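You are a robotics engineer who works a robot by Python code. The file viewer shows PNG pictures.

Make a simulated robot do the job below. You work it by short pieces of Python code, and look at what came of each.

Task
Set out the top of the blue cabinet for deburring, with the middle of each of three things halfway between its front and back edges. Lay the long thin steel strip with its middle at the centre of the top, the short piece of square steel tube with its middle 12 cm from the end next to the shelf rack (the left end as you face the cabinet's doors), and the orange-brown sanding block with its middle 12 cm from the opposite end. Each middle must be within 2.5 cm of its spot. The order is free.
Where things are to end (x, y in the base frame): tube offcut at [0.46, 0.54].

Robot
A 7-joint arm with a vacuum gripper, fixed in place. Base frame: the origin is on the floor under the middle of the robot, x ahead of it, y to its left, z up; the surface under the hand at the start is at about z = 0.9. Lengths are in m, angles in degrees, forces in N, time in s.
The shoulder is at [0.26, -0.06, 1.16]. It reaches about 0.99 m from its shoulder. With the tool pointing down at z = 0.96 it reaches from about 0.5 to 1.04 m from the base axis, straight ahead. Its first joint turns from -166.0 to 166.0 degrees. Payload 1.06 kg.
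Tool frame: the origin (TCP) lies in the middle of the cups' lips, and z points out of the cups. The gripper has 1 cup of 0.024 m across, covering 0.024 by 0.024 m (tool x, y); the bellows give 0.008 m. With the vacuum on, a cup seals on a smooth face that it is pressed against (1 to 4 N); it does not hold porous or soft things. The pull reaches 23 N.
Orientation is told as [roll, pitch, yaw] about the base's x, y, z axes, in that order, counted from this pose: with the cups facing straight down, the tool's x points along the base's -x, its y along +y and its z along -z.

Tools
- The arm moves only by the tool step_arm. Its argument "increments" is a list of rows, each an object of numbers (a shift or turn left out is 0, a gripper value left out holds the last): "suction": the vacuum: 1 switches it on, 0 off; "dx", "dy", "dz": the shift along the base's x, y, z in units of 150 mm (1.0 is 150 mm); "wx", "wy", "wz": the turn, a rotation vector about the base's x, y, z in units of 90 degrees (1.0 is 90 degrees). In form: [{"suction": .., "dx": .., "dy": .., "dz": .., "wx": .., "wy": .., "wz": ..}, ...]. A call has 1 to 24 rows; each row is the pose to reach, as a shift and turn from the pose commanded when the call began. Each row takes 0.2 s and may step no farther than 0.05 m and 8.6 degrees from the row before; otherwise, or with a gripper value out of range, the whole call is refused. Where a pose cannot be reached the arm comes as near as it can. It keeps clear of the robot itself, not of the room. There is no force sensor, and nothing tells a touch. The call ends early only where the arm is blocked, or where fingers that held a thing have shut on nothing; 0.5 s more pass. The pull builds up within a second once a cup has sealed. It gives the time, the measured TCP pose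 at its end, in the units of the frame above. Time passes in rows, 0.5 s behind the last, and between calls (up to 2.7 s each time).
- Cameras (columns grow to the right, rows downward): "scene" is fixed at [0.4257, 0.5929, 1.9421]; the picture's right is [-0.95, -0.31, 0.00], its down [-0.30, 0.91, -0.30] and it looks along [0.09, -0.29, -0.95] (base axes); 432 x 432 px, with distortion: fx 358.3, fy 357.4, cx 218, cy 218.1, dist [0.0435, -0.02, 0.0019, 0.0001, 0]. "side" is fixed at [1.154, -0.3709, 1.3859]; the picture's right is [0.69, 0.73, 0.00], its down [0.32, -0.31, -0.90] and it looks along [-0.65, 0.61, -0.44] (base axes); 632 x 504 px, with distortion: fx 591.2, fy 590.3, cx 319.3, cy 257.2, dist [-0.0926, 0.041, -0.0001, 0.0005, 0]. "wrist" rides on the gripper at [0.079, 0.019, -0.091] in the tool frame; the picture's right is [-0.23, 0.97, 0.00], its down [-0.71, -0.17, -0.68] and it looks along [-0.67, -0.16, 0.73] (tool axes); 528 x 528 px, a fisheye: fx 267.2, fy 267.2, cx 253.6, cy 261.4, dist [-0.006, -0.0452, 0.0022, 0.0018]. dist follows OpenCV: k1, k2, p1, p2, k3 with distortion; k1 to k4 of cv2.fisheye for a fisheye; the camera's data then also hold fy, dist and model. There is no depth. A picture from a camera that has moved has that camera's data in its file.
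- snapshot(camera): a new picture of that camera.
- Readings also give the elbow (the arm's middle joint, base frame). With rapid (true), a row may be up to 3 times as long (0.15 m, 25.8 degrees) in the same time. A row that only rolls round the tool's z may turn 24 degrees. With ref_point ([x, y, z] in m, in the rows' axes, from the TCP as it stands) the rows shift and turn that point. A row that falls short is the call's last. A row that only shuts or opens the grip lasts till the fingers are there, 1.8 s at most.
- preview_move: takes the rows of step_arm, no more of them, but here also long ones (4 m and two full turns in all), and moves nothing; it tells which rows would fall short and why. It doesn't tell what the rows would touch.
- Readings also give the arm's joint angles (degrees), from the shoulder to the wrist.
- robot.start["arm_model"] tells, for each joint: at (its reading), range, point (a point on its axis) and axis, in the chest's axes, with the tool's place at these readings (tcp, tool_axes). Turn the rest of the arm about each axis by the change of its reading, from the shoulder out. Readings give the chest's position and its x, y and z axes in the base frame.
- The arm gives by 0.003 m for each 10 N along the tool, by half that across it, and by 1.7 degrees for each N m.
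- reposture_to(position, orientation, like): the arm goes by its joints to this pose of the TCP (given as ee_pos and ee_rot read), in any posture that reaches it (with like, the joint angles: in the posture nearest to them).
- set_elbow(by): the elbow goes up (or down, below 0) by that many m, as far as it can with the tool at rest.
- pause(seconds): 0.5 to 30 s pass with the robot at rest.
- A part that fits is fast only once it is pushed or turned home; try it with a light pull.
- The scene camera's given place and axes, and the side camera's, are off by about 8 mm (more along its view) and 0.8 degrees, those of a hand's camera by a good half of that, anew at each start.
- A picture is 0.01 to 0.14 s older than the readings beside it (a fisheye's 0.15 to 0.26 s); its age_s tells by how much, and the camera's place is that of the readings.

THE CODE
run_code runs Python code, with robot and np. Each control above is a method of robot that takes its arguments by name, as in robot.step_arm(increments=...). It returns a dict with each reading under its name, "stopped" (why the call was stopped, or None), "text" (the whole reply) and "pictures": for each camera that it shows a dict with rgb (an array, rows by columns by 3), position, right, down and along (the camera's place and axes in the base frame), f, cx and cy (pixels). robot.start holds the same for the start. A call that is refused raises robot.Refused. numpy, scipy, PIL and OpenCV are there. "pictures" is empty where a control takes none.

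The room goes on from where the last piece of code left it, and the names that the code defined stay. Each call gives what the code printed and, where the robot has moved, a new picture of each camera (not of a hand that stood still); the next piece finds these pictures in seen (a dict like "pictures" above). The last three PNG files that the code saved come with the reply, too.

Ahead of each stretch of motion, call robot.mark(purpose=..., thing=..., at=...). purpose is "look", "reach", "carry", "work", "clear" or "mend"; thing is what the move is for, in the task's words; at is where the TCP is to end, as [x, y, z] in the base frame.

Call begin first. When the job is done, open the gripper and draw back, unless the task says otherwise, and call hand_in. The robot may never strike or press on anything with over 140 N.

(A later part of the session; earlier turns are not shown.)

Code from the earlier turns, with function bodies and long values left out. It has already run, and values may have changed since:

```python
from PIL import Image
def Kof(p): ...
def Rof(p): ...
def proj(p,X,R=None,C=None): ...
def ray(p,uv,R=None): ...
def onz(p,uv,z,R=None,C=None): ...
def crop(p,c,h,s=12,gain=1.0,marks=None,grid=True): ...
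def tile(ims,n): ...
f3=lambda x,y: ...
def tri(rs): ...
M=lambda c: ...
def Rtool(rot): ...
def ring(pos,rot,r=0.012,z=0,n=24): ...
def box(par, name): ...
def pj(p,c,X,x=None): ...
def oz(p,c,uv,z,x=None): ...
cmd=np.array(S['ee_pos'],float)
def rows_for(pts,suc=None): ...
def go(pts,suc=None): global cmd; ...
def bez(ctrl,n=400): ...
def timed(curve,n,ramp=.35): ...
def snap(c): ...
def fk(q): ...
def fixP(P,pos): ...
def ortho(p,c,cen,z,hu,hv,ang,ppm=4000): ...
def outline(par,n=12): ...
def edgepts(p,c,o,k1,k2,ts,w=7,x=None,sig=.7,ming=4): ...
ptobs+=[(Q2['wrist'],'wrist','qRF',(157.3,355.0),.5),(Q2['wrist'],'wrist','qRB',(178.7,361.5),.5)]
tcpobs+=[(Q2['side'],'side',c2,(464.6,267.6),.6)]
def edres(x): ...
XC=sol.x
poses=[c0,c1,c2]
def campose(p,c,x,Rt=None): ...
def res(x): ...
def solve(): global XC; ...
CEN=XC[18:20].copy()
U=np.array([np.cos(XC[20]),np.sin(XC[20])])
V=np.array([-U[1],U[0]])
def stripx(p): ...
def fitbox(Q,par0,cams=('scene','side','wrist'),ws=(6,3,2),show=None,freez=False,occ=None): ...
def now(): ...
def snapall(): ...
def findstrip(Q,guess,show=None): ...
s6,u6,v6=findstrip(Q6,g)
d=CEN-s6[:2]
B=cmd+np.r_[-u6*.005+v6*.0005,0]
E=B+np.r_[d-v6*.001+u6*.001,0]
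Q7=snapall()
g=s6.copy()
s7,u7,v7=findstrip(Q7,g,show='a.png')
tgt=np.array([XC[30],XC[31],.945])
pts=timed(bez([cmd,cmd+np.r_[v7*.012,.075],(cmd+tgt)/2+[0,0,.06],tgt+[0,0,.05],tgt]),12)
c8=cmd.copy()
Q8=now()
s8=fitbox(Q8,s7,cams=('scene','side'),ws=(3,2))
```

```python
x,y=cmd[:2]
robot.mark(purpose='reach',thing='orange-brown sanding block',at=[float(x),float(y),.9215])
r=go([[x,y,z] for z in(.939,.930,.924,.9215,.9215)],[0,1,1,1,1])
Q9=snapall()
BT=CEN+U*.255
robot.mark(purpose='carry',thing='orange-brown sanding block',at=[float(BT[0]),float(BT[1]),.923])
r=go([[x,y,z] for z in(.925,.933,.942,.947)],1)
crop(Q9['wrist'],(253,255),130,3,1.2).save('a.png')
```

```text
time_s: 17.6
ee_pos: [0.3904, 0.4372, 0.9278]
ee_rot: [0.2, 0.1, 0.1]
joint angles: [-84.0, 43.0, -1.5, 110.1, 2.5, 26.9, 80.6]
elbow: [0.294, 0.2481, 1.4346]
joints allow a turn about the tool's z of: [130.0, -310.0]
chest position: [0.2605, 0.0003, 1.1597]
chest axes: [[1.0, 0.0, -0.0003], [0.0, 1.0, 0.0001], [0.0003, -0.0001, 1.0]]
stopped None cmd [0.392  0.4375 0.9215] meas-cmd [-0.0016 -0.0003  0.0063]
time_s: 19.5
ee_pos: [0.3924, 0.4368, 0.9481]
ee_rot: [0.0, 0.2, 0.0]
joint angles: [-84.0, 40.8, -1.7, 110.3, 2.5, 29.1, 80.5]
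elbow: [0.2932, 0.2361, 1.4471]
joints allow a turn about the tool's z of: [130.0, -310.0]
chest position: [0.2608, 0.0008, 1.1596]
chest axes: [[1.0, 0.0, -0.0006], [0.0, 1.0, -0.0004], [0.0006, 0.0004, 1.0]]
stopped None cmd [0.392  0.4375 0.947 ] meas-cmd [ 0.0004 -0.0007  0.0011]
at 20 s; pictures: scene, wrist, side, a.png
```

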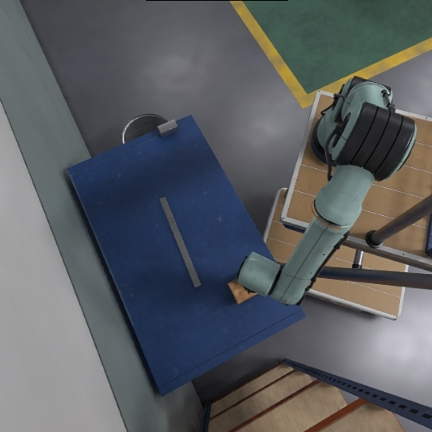

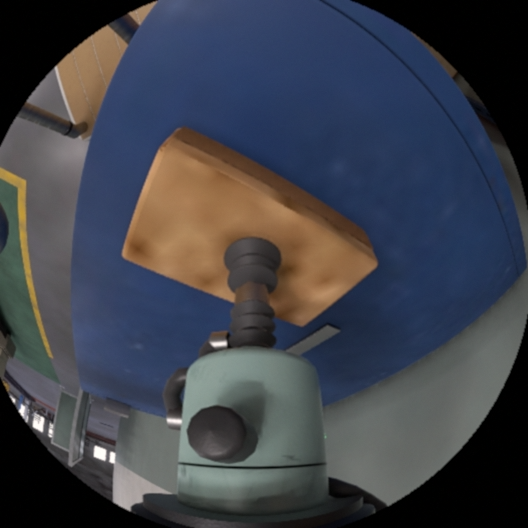

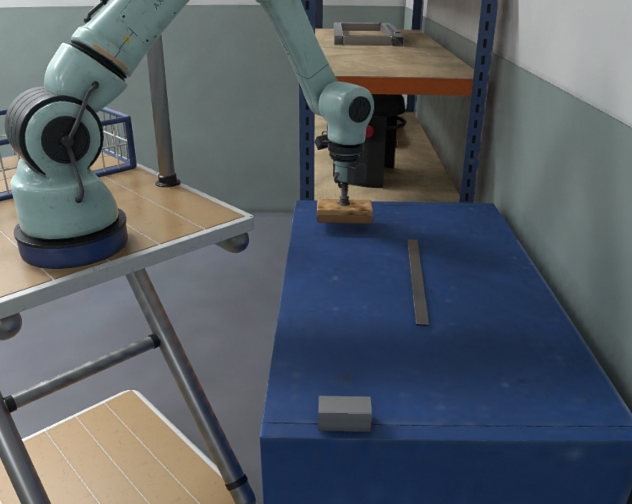

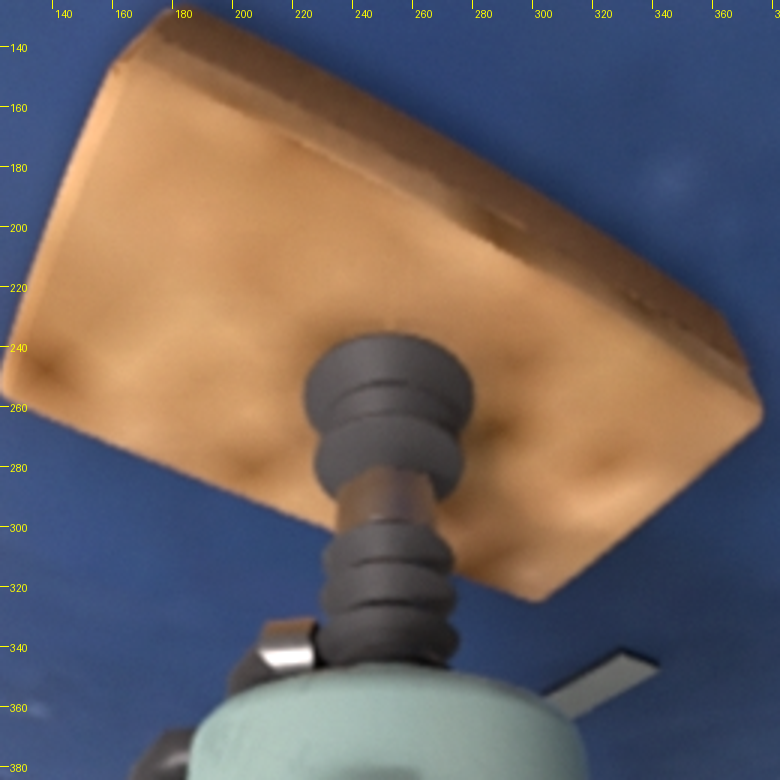

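```python
tgt=np.r_[BT,.932]
pts=np.r_[timed(bez([cmd,cmd+[.01,-.006,.04],tgt+[0,0,.075],tgt]),18,.32),[np.r_[BT,.9275],np.r_[BT,.9248]]]
print(robot.preview_move(increments=rows_for(pts))['text'])
robot.mark(purpose='carry',thing='orange-brown sanding block',at=[float(BT[0]),float(BT[1]),.9248])
r=go(pts,1);c10=cmd.copy()
```

```text
every row is in reach
time_s: 23.7
ee_pos: [0.8216, 0.1785, 0.929]
ee_rot: [0.2, -0.2, 0.0]
joint angles: [-27.5, 50.7, 3.0, 91.4, -3.9, 37.8, 32.5]
elbow: [0.5619, 0.1031, 1.3929]
joints allow a turn about the tool's z of: [180.0, -250.0]
chest position: [0.2607, 0.0004, 1.1596]
chest axes: [[1.0, -0.0001, -0.0005], [0.0001, 1.0, -0.0001], [0.0005, 0.0001, 1.0]]
stopped None cmd [0.8199 0.1798 0.9248] meas-cmd [ 0.0017 -0.0013  0.0042]
at 24 s; pictures: scene, wrist, side
```

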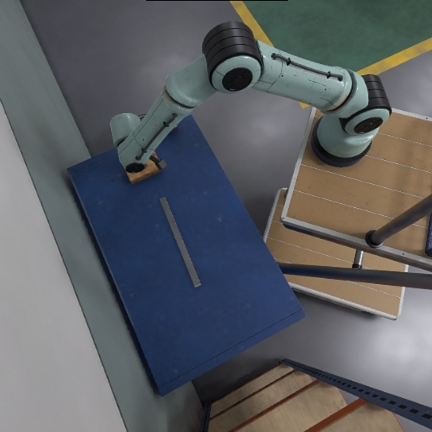

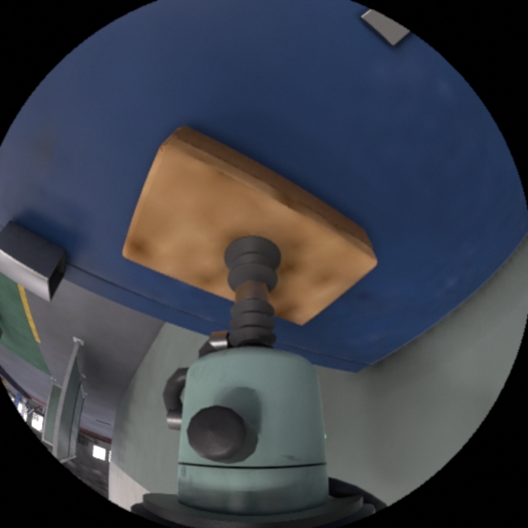

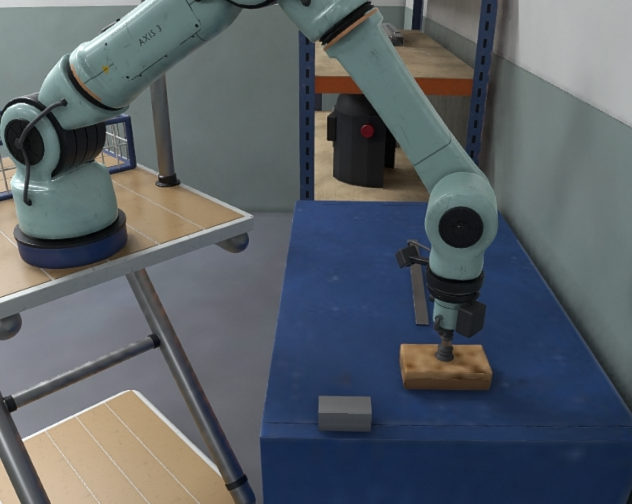

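```python
Q10=now()
bc=oz(Q10['side'],'side',[(400.5,344),(482,345.5),(492,371),(402.5,369.5)],.9276).mean(0)
print('block uv',(bc[:2]-CEN)@U,(bc[:2]-CEN)@V)
assert np.linalg.norm(bc[:2]-BT)<.012
robot.mark(purpose='clear',thing='orange-brown sanding block',at=[float(BT[0]),float(BT[1]),.94])
r=go([cmd+[0,0,z] for z in(0,.001)],0)
tgt=np.array([XC[36],XC[37],.944])
pts=timed(bez([cmd,cmd+[0,0,.07],tgt+[0,0,.05],tgt]),10)
robot.mark(purpose='reach',thing='short piece of square steel tube',at=[float(tgt[0]),float(tgt[1]),.926])
r=go(pts,0);c11=cmd.copy()
```

```text
block uv 0.25593660922738076 0.0022638773157525522
time_s: 25.0
ee_pos: [0.821, 0.1799, 0.9257]
ee_rot: [0.2, -0.2, 0.0]
joint angles: [-27.6, 50.7, 3.0, 91.6, -3.9, 37.5, 32.6]
elbow: [0.5648, 0.1022, 1.3917]
joints allow a turn about the tool's z of: [180.0, -250.0]
chest position: [0.2617, 0.0008, 1.1604]
chest axes: [[1.0, 0.0, -0.0012], [0.0, 1.0, -0.0003], [0.0012, 0.0003, 1.0]]
stopped None cmd [0.8199 0.1798 0.9258] meas-cmd [ 0.0011  0.0001 -0.0001]
time_s: 28.1
ee_pos: [0.795, 0.0228, 0.9446]
ee_rot: [0.2, -0.2, 0.0]
joint angles: [-14.3, 42.7, 2.1, 106.1, -2.8, 31.0, 18.2]
elbow: [0.5559, 0.0194, 1.4404]
joints allow a turn about the tool's z of: [200.0, -240.0]
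chest position: [0.2617, 0.0005, 1.1604]
chest axes: [[1.0, 0.0, -0.0012], [0.0, 1.0, 0.0], [0.0012, 0.0, 1.0]]
stopped None cmd [0.7968 0.0211 0.944 ] meas-cmd [-0.0018  0.0017  0.0006]
at 28 s; pictures: scene, wrist, side
```

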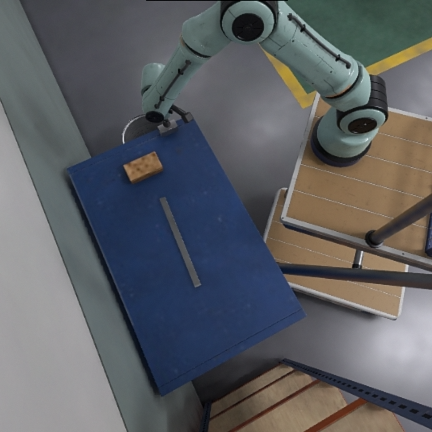

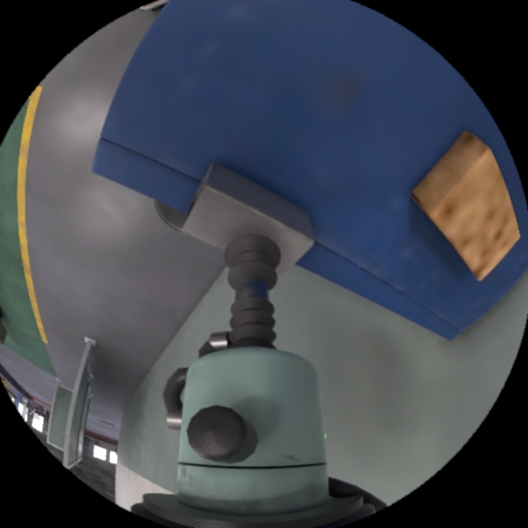

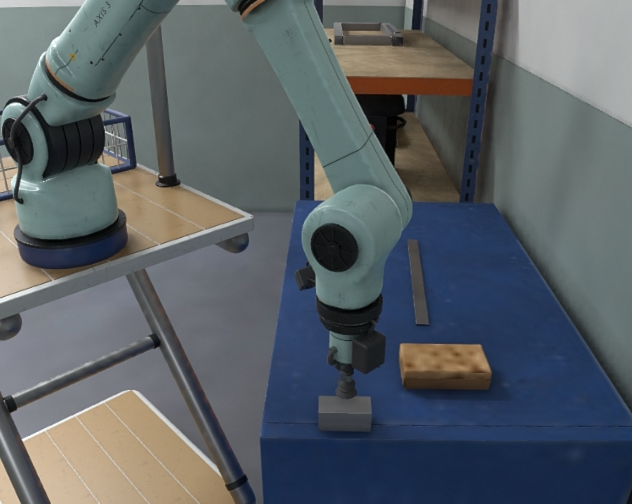

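```python
Q11=now();poses.append(c11)
for c in Q11:Q11[c]['pi']=4
crop(Q11['wrist'],(248,225),76,9,1.8,pj(Q11['wrist'],'wrist',outline(XC[36:42],4))).save('a.png')
crop(Q11['side'],(345,403),34,16,2.2,np.r_[pj(Q11['side'],'side',ring(c11,[0,0,0])),pj(Q11['side'],'side',outline(XC[36:42],4))]).save('b.png')
print(pj(Q11['side'],'side',c11))
```

```text
[[344.8683 393.4689]]
at 28 s; pictures: a.png, b.png
```

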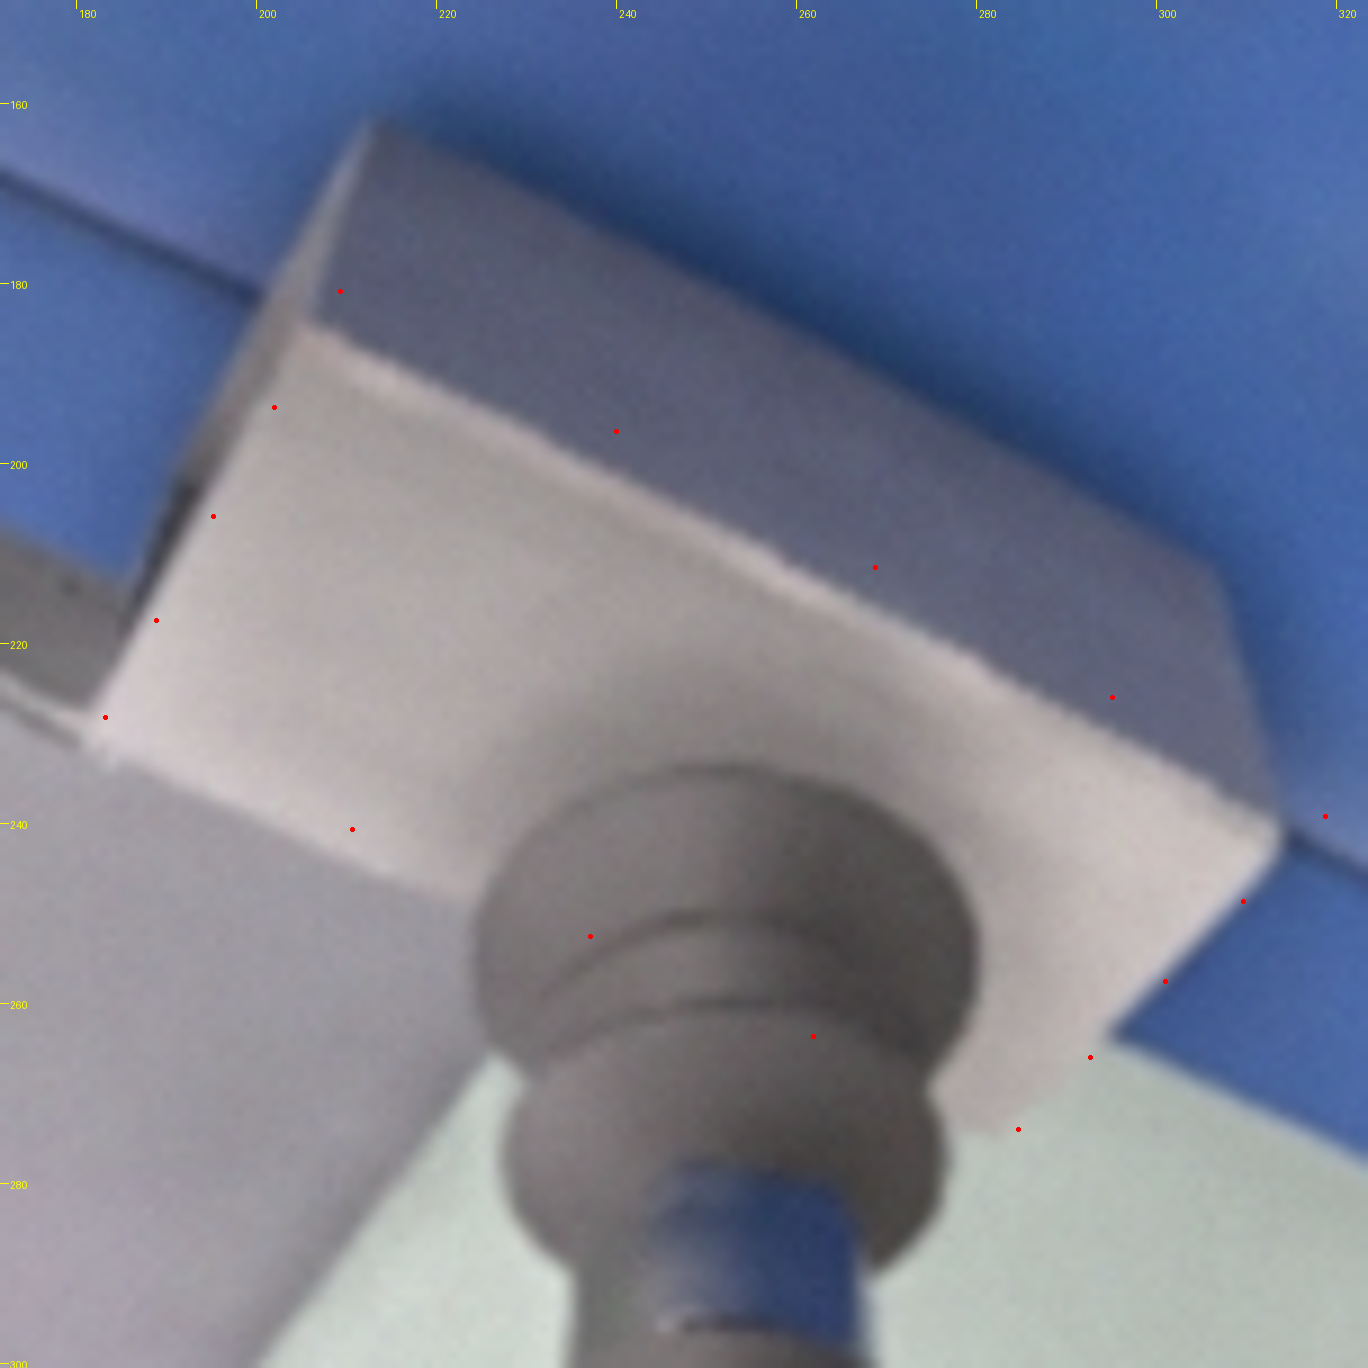

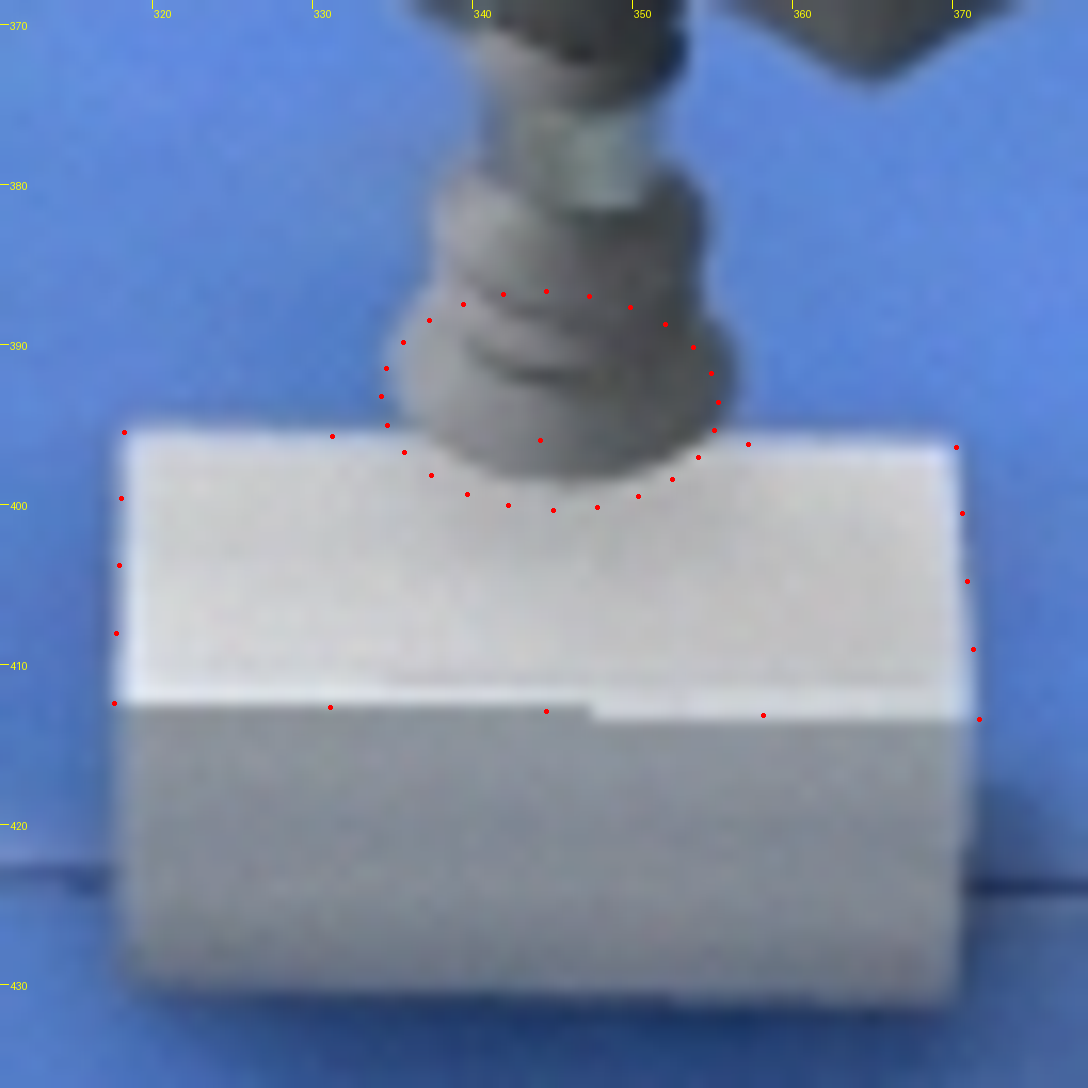

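```python
ptobs+=[(Q11['wrist'],'wrist',k,uv,.6) for k,uv in(('tLF',(205.0,184.2)),('tLB',(314.8,240.6)),('tRF',(180.3,230.5)),('tRB',(282,275.2)))]
tcpobs+=[(Q11['side'],'side',c11,(345.6,391.5),.4),(Q8['side'],'side',c8,(342.8,205.0),.6)]
solve()
rel=np.r_[XC[36:38],XC[41]]-c11-XC[72:75]
print('tube rel TCP',rel,rel[:2]@U,rel[:2]@V)
```

```text
32.17427039945256 237
[-0.0109  0.0038 -0.0094 -0.0043 -0.005  -0.015 ] [0.0035 0.0035 0.0028 0.0038 0.0037 0.0035]
[ 0.0033 -0.0134  0.0023  0.0009  0.0037 -0.0009] [0.0017 0.0025 0.0024 0.0024 0.0018 0.003 ]
[ 0.0017 -0.0027 -0.0002  0.0005 -0.0005  0.004 ] [0.0026 0.0029 0.0028 0.0006 0.0007 0.0008]
[ 0.6404  0.3597 -0.7865  0.7526  0.451   0.898 ] [0.001  0.0012 0.0026 0.0024 0.0016 0.0011]
[ 0.5986  0.4386 -0.7867  0.3022  0.0195  0.9032] [0.001  0.0011 0.0031 0.001  0.0002 0.0009]
[ 0.392   0.4375 -0.7796  0.0621  0.1102  0.9273] [0.0013 0.0012 0.0068 0.0009 0.0007 0.0011]
[ 0.7976  0.0195 -0.7819  0.0294  0.0613  0.9277] [0.0011 0.0012 0.0057 0.0004 0.0004 0.0009]
[ 0.6831  0.4387 -0.7501  0.3022  0.0195  0.9032] [0.0009 0.001  0.003  0.001  0.0002 0.0009]
[ 0.0007  0.0009  0.0001  0.0003 -0.0006  0.0004] [0.0009 0.0009 0.0008 0.0018 0.0019 0.0017]
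[-0.0011 -0.0011 -0.0009 -0.0007  0.0002  0.0001] [0.0009 0.001  0.0009 0.002  0.0019 0.0018]
[ 0.0007  0.0001  0.0009  0.0005  0.0002 -0.0001] [0.0009 0.0009 0.0008 0.002  0.0019 0.0017]
[-0.0003 -0.0004 -0.0003 -0.     -0.     -0.    ] [0.0011 0.0011 0.001  0.002  0.002  0.002 ]
[-0.0003  0.0006  0.0004  0.0001  0.     -0.0003] [0.001  0.0011 0.0008 0.002  0.002  0.002 ]
tube rel TCP [ 0.0012 -0.0022 -0.0167] 0.002435909047301817 -0.0007318904863340351
at 28 s; pictures: none, as the robot has not moved
```

```python
x,y=(c11+rel)[:2]
robot.mark(purpose='reach',thing='short piece of square steel tube',at=[float(x),float(y),.9243])
r=go([[x,y,z] for z in(.939,.932,.927,.9243,.9243)],[0,1,1,1,1])
CEN=XC[18:20].copy();U=np.array([np.cos(XC[20]),np.sin(XC[20])]);V=np.array([-U[1],U[0]])
TT=(CEN-U*(XC[21]/2-.12)+np.array([.46,.54]))/2;print(TT)
robot.mark(purpose='carry',thing='short piece of square steel tube',at=[float(TT[0]),float(TT[1]),.9255])
r=go([[x,y,z] for z in(.927,.934,.943,.948)],1)
```

```text
time_s: 29.1
ee_pos: [0.7978, 0.0197, 0.929]
ee_rot: [0.2, -0.2, 0.0]
joint angles: [-14.0, 44.7, 2.1, 105.5, -2.9, 29.7, 18.0]
elbow: [0.5683, 0.0195, 1.4256]
joints allow a turn about the tool's z of: [200.0, -240.0]
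chest position: [0.2614, -0.0009, 1.159]
chest axes: [[1.0, 0.0, -0.0005], [0.0, 1.0, 0.0], [0.0005, 0.0, 1.0]]
stopped None cmd [0.798  0.0189 0.9243] meas-cmd [-0.0002  0.0008  0.0047]
[0.4597 0.5405]
time_s: 30.4
ee_pos: [0.7974, 0.019, 0.9494]
ee_rot: [0.2, -0.1, 0.0]
joint angles: [-13.9, 42.3, 2.2, 105.8, -2.7, 31.7, 17.8]
elbow: [0.5599, 0.0156, 1.441]
joints allow a turn about the tool's z of: [200.0, -240.0]
chest position: [0.2618, -0.0009, 1.1589]
chest axes: [[1.0, 0.0, -0.0009], [0.0, 1.0, 0.0], [0.0009, 0.0, 1.0]]
stopped None cmd [0.798  0.0189 0.948 ] meas-cmd [-0.0006  0.0001  0.0014]
at 30 s; pictures: scene, wrist, side
```

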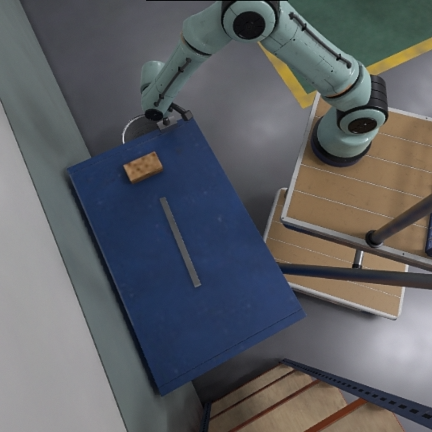

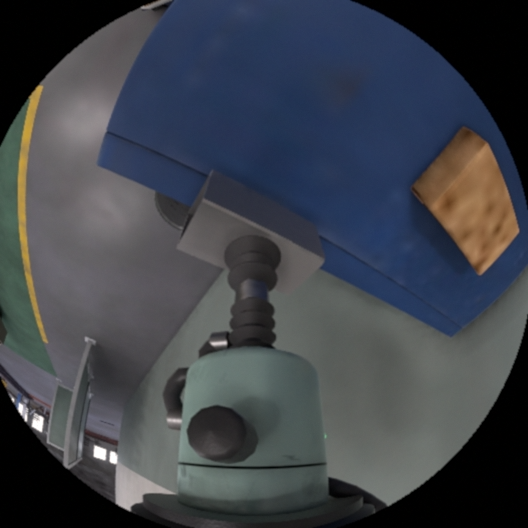

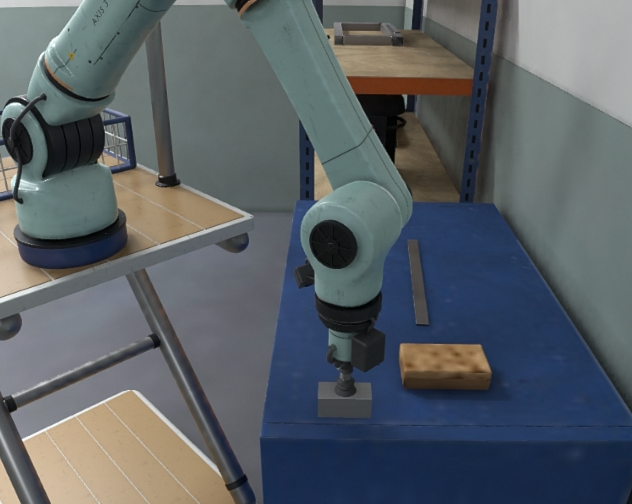

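```python
tgt=np.r_[TT,.933]
cv=bez([cmd,cmd+np.r_[-U*.02,.045],(cmd+tgt)/2+np.r_[-V*.03,.04],tgt+[0,0,.07],tgt])
pts=np.r_[timed(cv,19,.3),[np.r_[TT,.929],np.r_[TT,.9262]]]
print(np.c_[(pts[:,:2]-CEN)@np.c_[U,V],pts[:,2]])
pv=robot.preview_move(increments=rows_for(pts))['text'];print(pv);assert 'every row' in pv
robot.mark(purpose='carry',thing='short piece of square steel tube',at=[float(TT[0]),float(TT[1]),.9262])
r=go(pts,1)
```

```text
[[ 0.3491 -0.129   0.9528]
 [ 0.3341 -0.1275  0.9614]
 [ 0.3077 -0.1242  0.9685]
 [ 0.2729 -0.1191  0.9739]
 [ 0.2327 -0.1126  0.9778]
 [ 0.1902 -0.1052  0.9805]
 [ 0.1475 -0.0972  0.9823]
 [ 0.105  -0.0888  0.9835]
 [ 0.0625 -0.08    0.9841]
 [ 0.0201 -0.0708  0.9842]
 [-0.0223 -0.0612  0.9837]
 [-0.0645 -0.0512  0.9825]
 [-0.1066 -0.0408  0.9804]
 [-0.1483 -0.0301  0.9769]
 [-0.1875 -0.0197  0.9715]
 [-0.2208 -0.0104  0.9635]
 [-0.2446 -0.0035  0.9521]
 [-0.2548 -0.0004  0.9388]
 [-0.2557 -0.0001  0.933 ]
 [-0.2557 -0.0001  0.929 ]
 [-0.2557 -0.0001  0.9262]]
every row is in reach
time_s: 34.7
ee_pos: [0.4598, 0.5413, 0.9297]
ee_rot: [0.2, -0.1, 0.0]
joint angles: [-77.7, 53.2, 0.3, 85.2, -0.5, 41.5, 78.2]
elbow: [0.3318, 0.2872, 1.3751]
joints allow a turn about the tool's z of: [130.0, -290.0]
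chest position: [0.2615, -0.0005, 1.159]
chest axes: [[1.0, 0.0001, -0.0006], [-0.0001, 1.0, -0.0003], [0.0006, 0.0003, 1.0]]
stopped None cmd [0.4597 0.5405 0.9262] meas-cmd [0.0001 0.0008 0.0035]
at 35 s; pictures: scene, wrist, side
```

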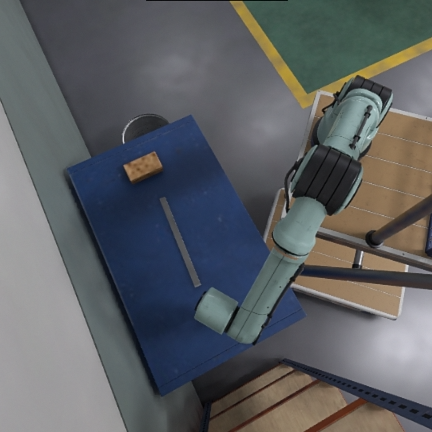

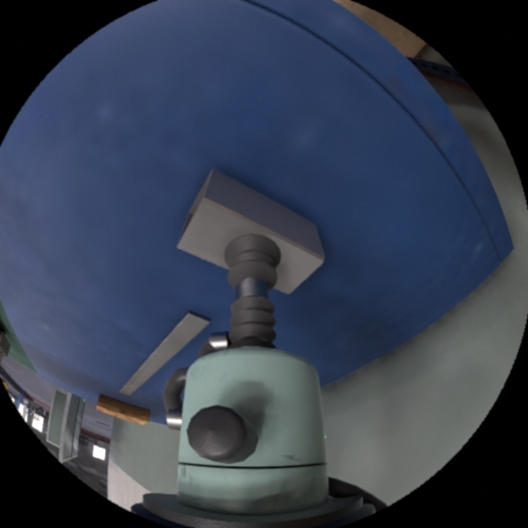

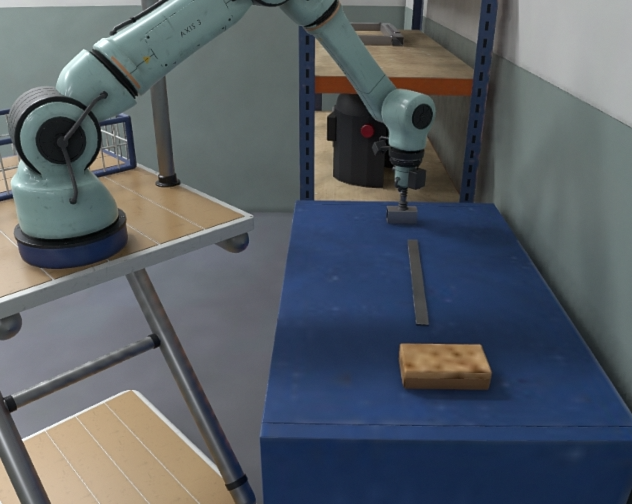

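```python
tgt=np.array([.40,.41,1.08])
robot.mark(purpose='clear',thing='short piece of square steel tube',at=[float(v) for v in tgt])
r=go([cmd+[0,0,z] for z in(0,.001)],0)
r=go(timed(bez([cmd,cmd+[0,0,.11],tgt]),9),0)
QF=snapall()
sF=fitbox(QF,np.r_[s8[:3],XC[45:48]],cams=('scene','side'),ws=(3,2))
bF=fitbox(QF,np.r_[BT,XC[32:36]],cams=('scene','side'),ws=(3,2))
tF=fitbox(QF,np.r_[TT,XC[38:42]],cams=('scene','side'),ws=(3,2))
h=XC[21]/2-.12
for n,p,t in(('strip',sF,CEN),('block',bF,CEN+U*h),('tube',tF,CEN-U*h)):print(n,p[:2],'off by',np.linalg.norm(p[:2]-t))
o,a,b=ortho(QF['scene'],'scene',CEN,XC[23],.42,.27,XC[20],1500)
Image.fromarray(o).save('a.png')
crop(QF['scene'],(186,255),150,4,1.3,np.concatenate([pj(QF['scene'],'scene',outline(p,1)) for p in(sF,bF,tF,XC[18:24])])).save('b.png')
```

```text
time_s: 35.7
ee_pos: [0.4598, 0.5412, 0.927]
ee_rot: [0.2, -0.1, 0.0]
joint angles: [-77.7, 53.2, 0.3, 85.3, -0.5, 41.3, 78.2]
elbow: [0.3345, 0.2891, 1.3762]
joints allow a turn about the tool's z of: [130.0, -290.0]
chest position: [0.2603, 0.0005, 1.1595]
chest axes: [[1.0, 0.0, -0.0008], [0.0, 1.0, -0.001], [0.0008, 0.001, 1.0]]
stopped None cmd [0.4597 0.5405 0.9272] meas-cmd [ 0.0001  0.0007 -0.0002]
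time_s: 38.5
ee_pos: [0.3992, 0.4087, 1.0795]
ee_rot: [0.2, -0.1, 0.0]
joint angles: [-82.0, 24.1, -0.5, 113.1, 0.2, 42.6, 81.3]
elbow: [0.2892, 0.1427, 1.5193]
joints allow a turn about the tool's z of: [90.0, -310.0]
chest position: [0.2602, 0.0001, 1.1595]
chest axes: [[1.0, 0.0, -0.0008], [0.0, 1.0, -0.0006], [0.0008, 0.0006, 1.0]]
stopped None cmd [0.4  0.41 1.08] meas-cmd [-0.0008 -0.0013 -0.0005]
fit [ 0.6341  0.3681 -0.8562  0.3022  0.0195  0.9032] uv -0.01038711781448978 0.0014863478858898728 ang -3.994347089450028
fit [ 0.8227  0.1785 -0.7885  0.0621  0.1102  0.9273] uv 0.2570245288400997 0.001137898617898953 ang -0.1156008507963979
fit [ 0.4583  0.5439 -0.7836  0.0294  0.0613  0.9277] uv -0.2590224202690125 0.0012383014330229541 ang 0.16282101083303885
strip [0.6341 0.3681] off by 0.010492923640719982
block [0.8227 0.1785] off by 0.0013551777064852218
tube [0.4583 0.5439] off by 0.003001256894422676
at 39 s; pictures: scene, wrist, side, a.png, b.png
```

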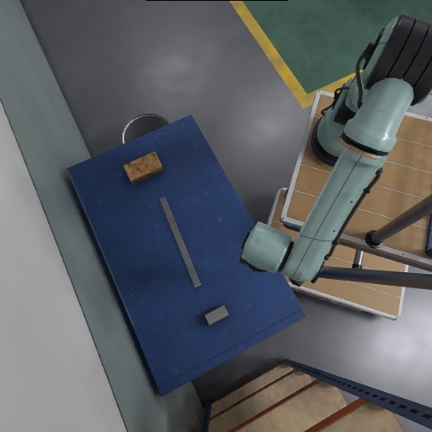

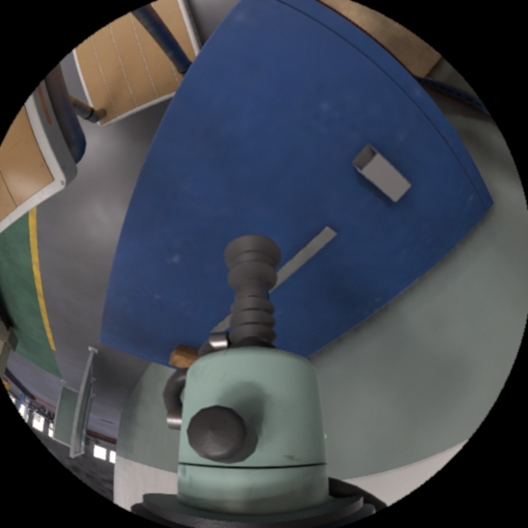

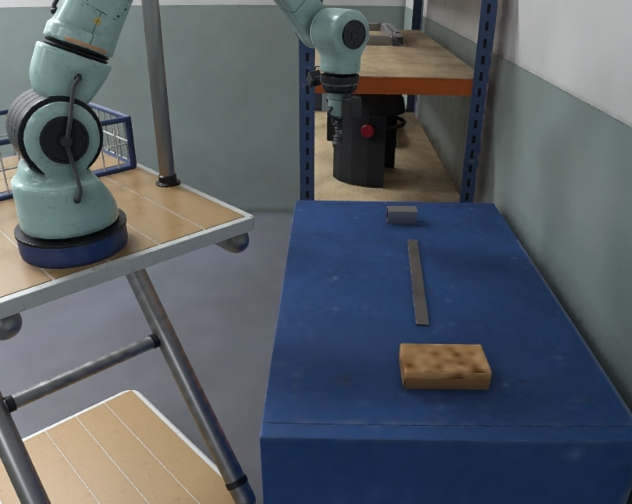

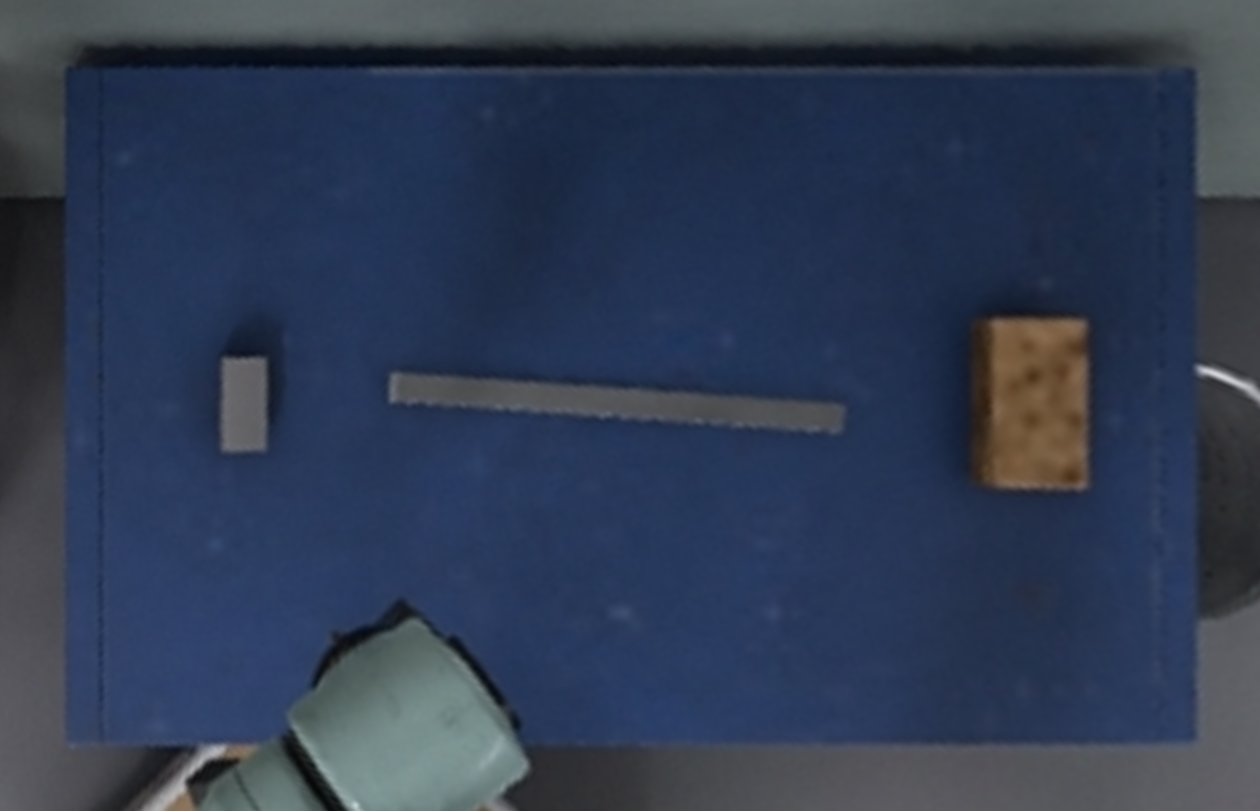

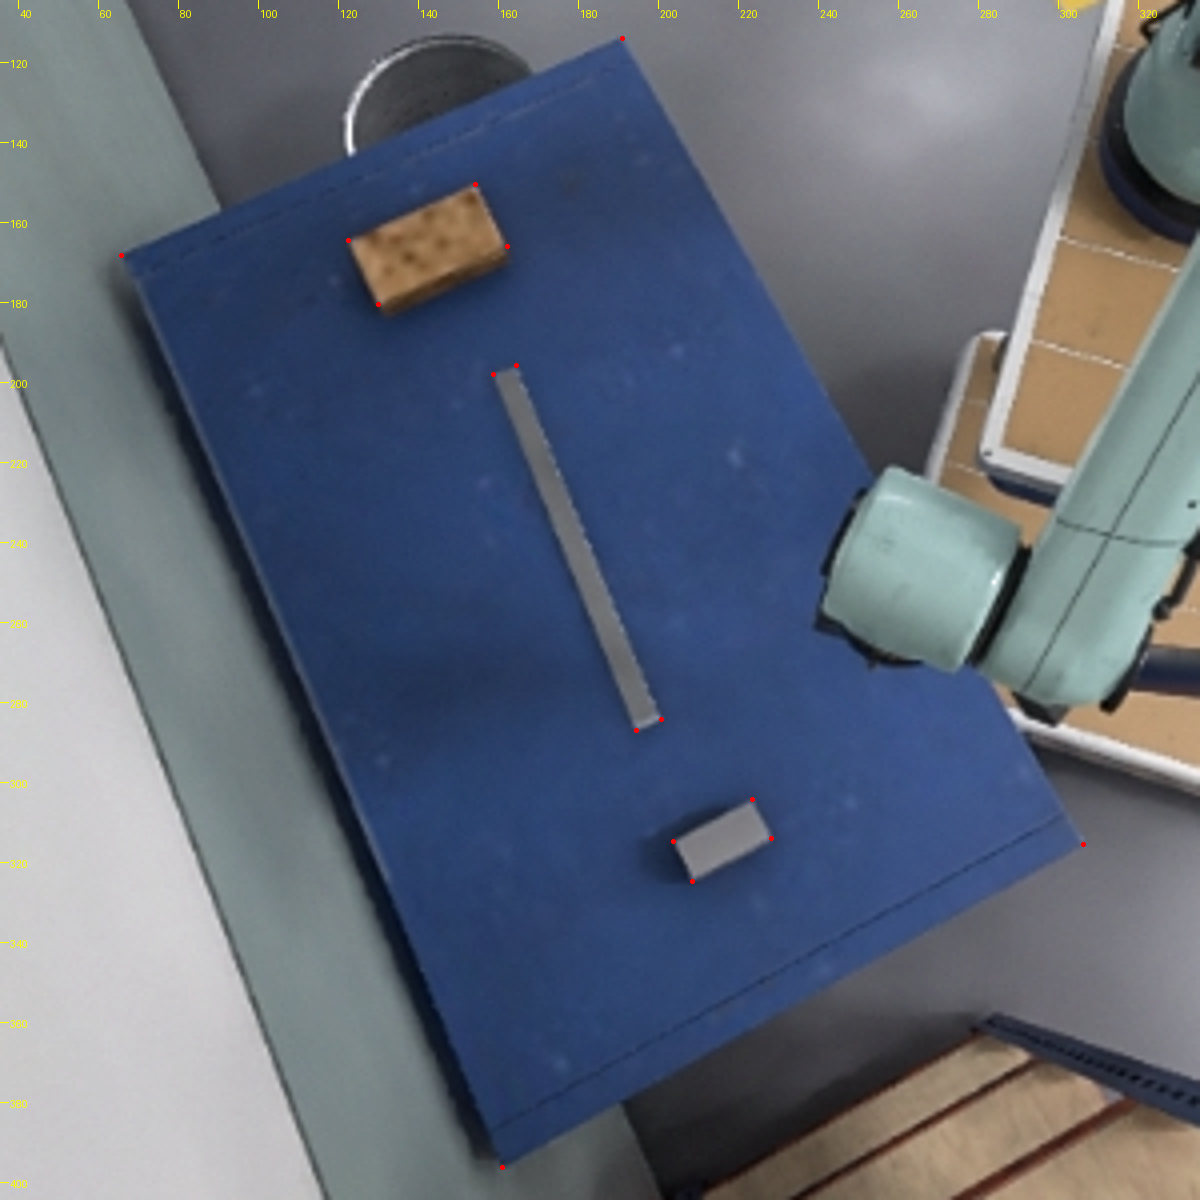

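Request:
hand_in()

```text
Handed in.
```

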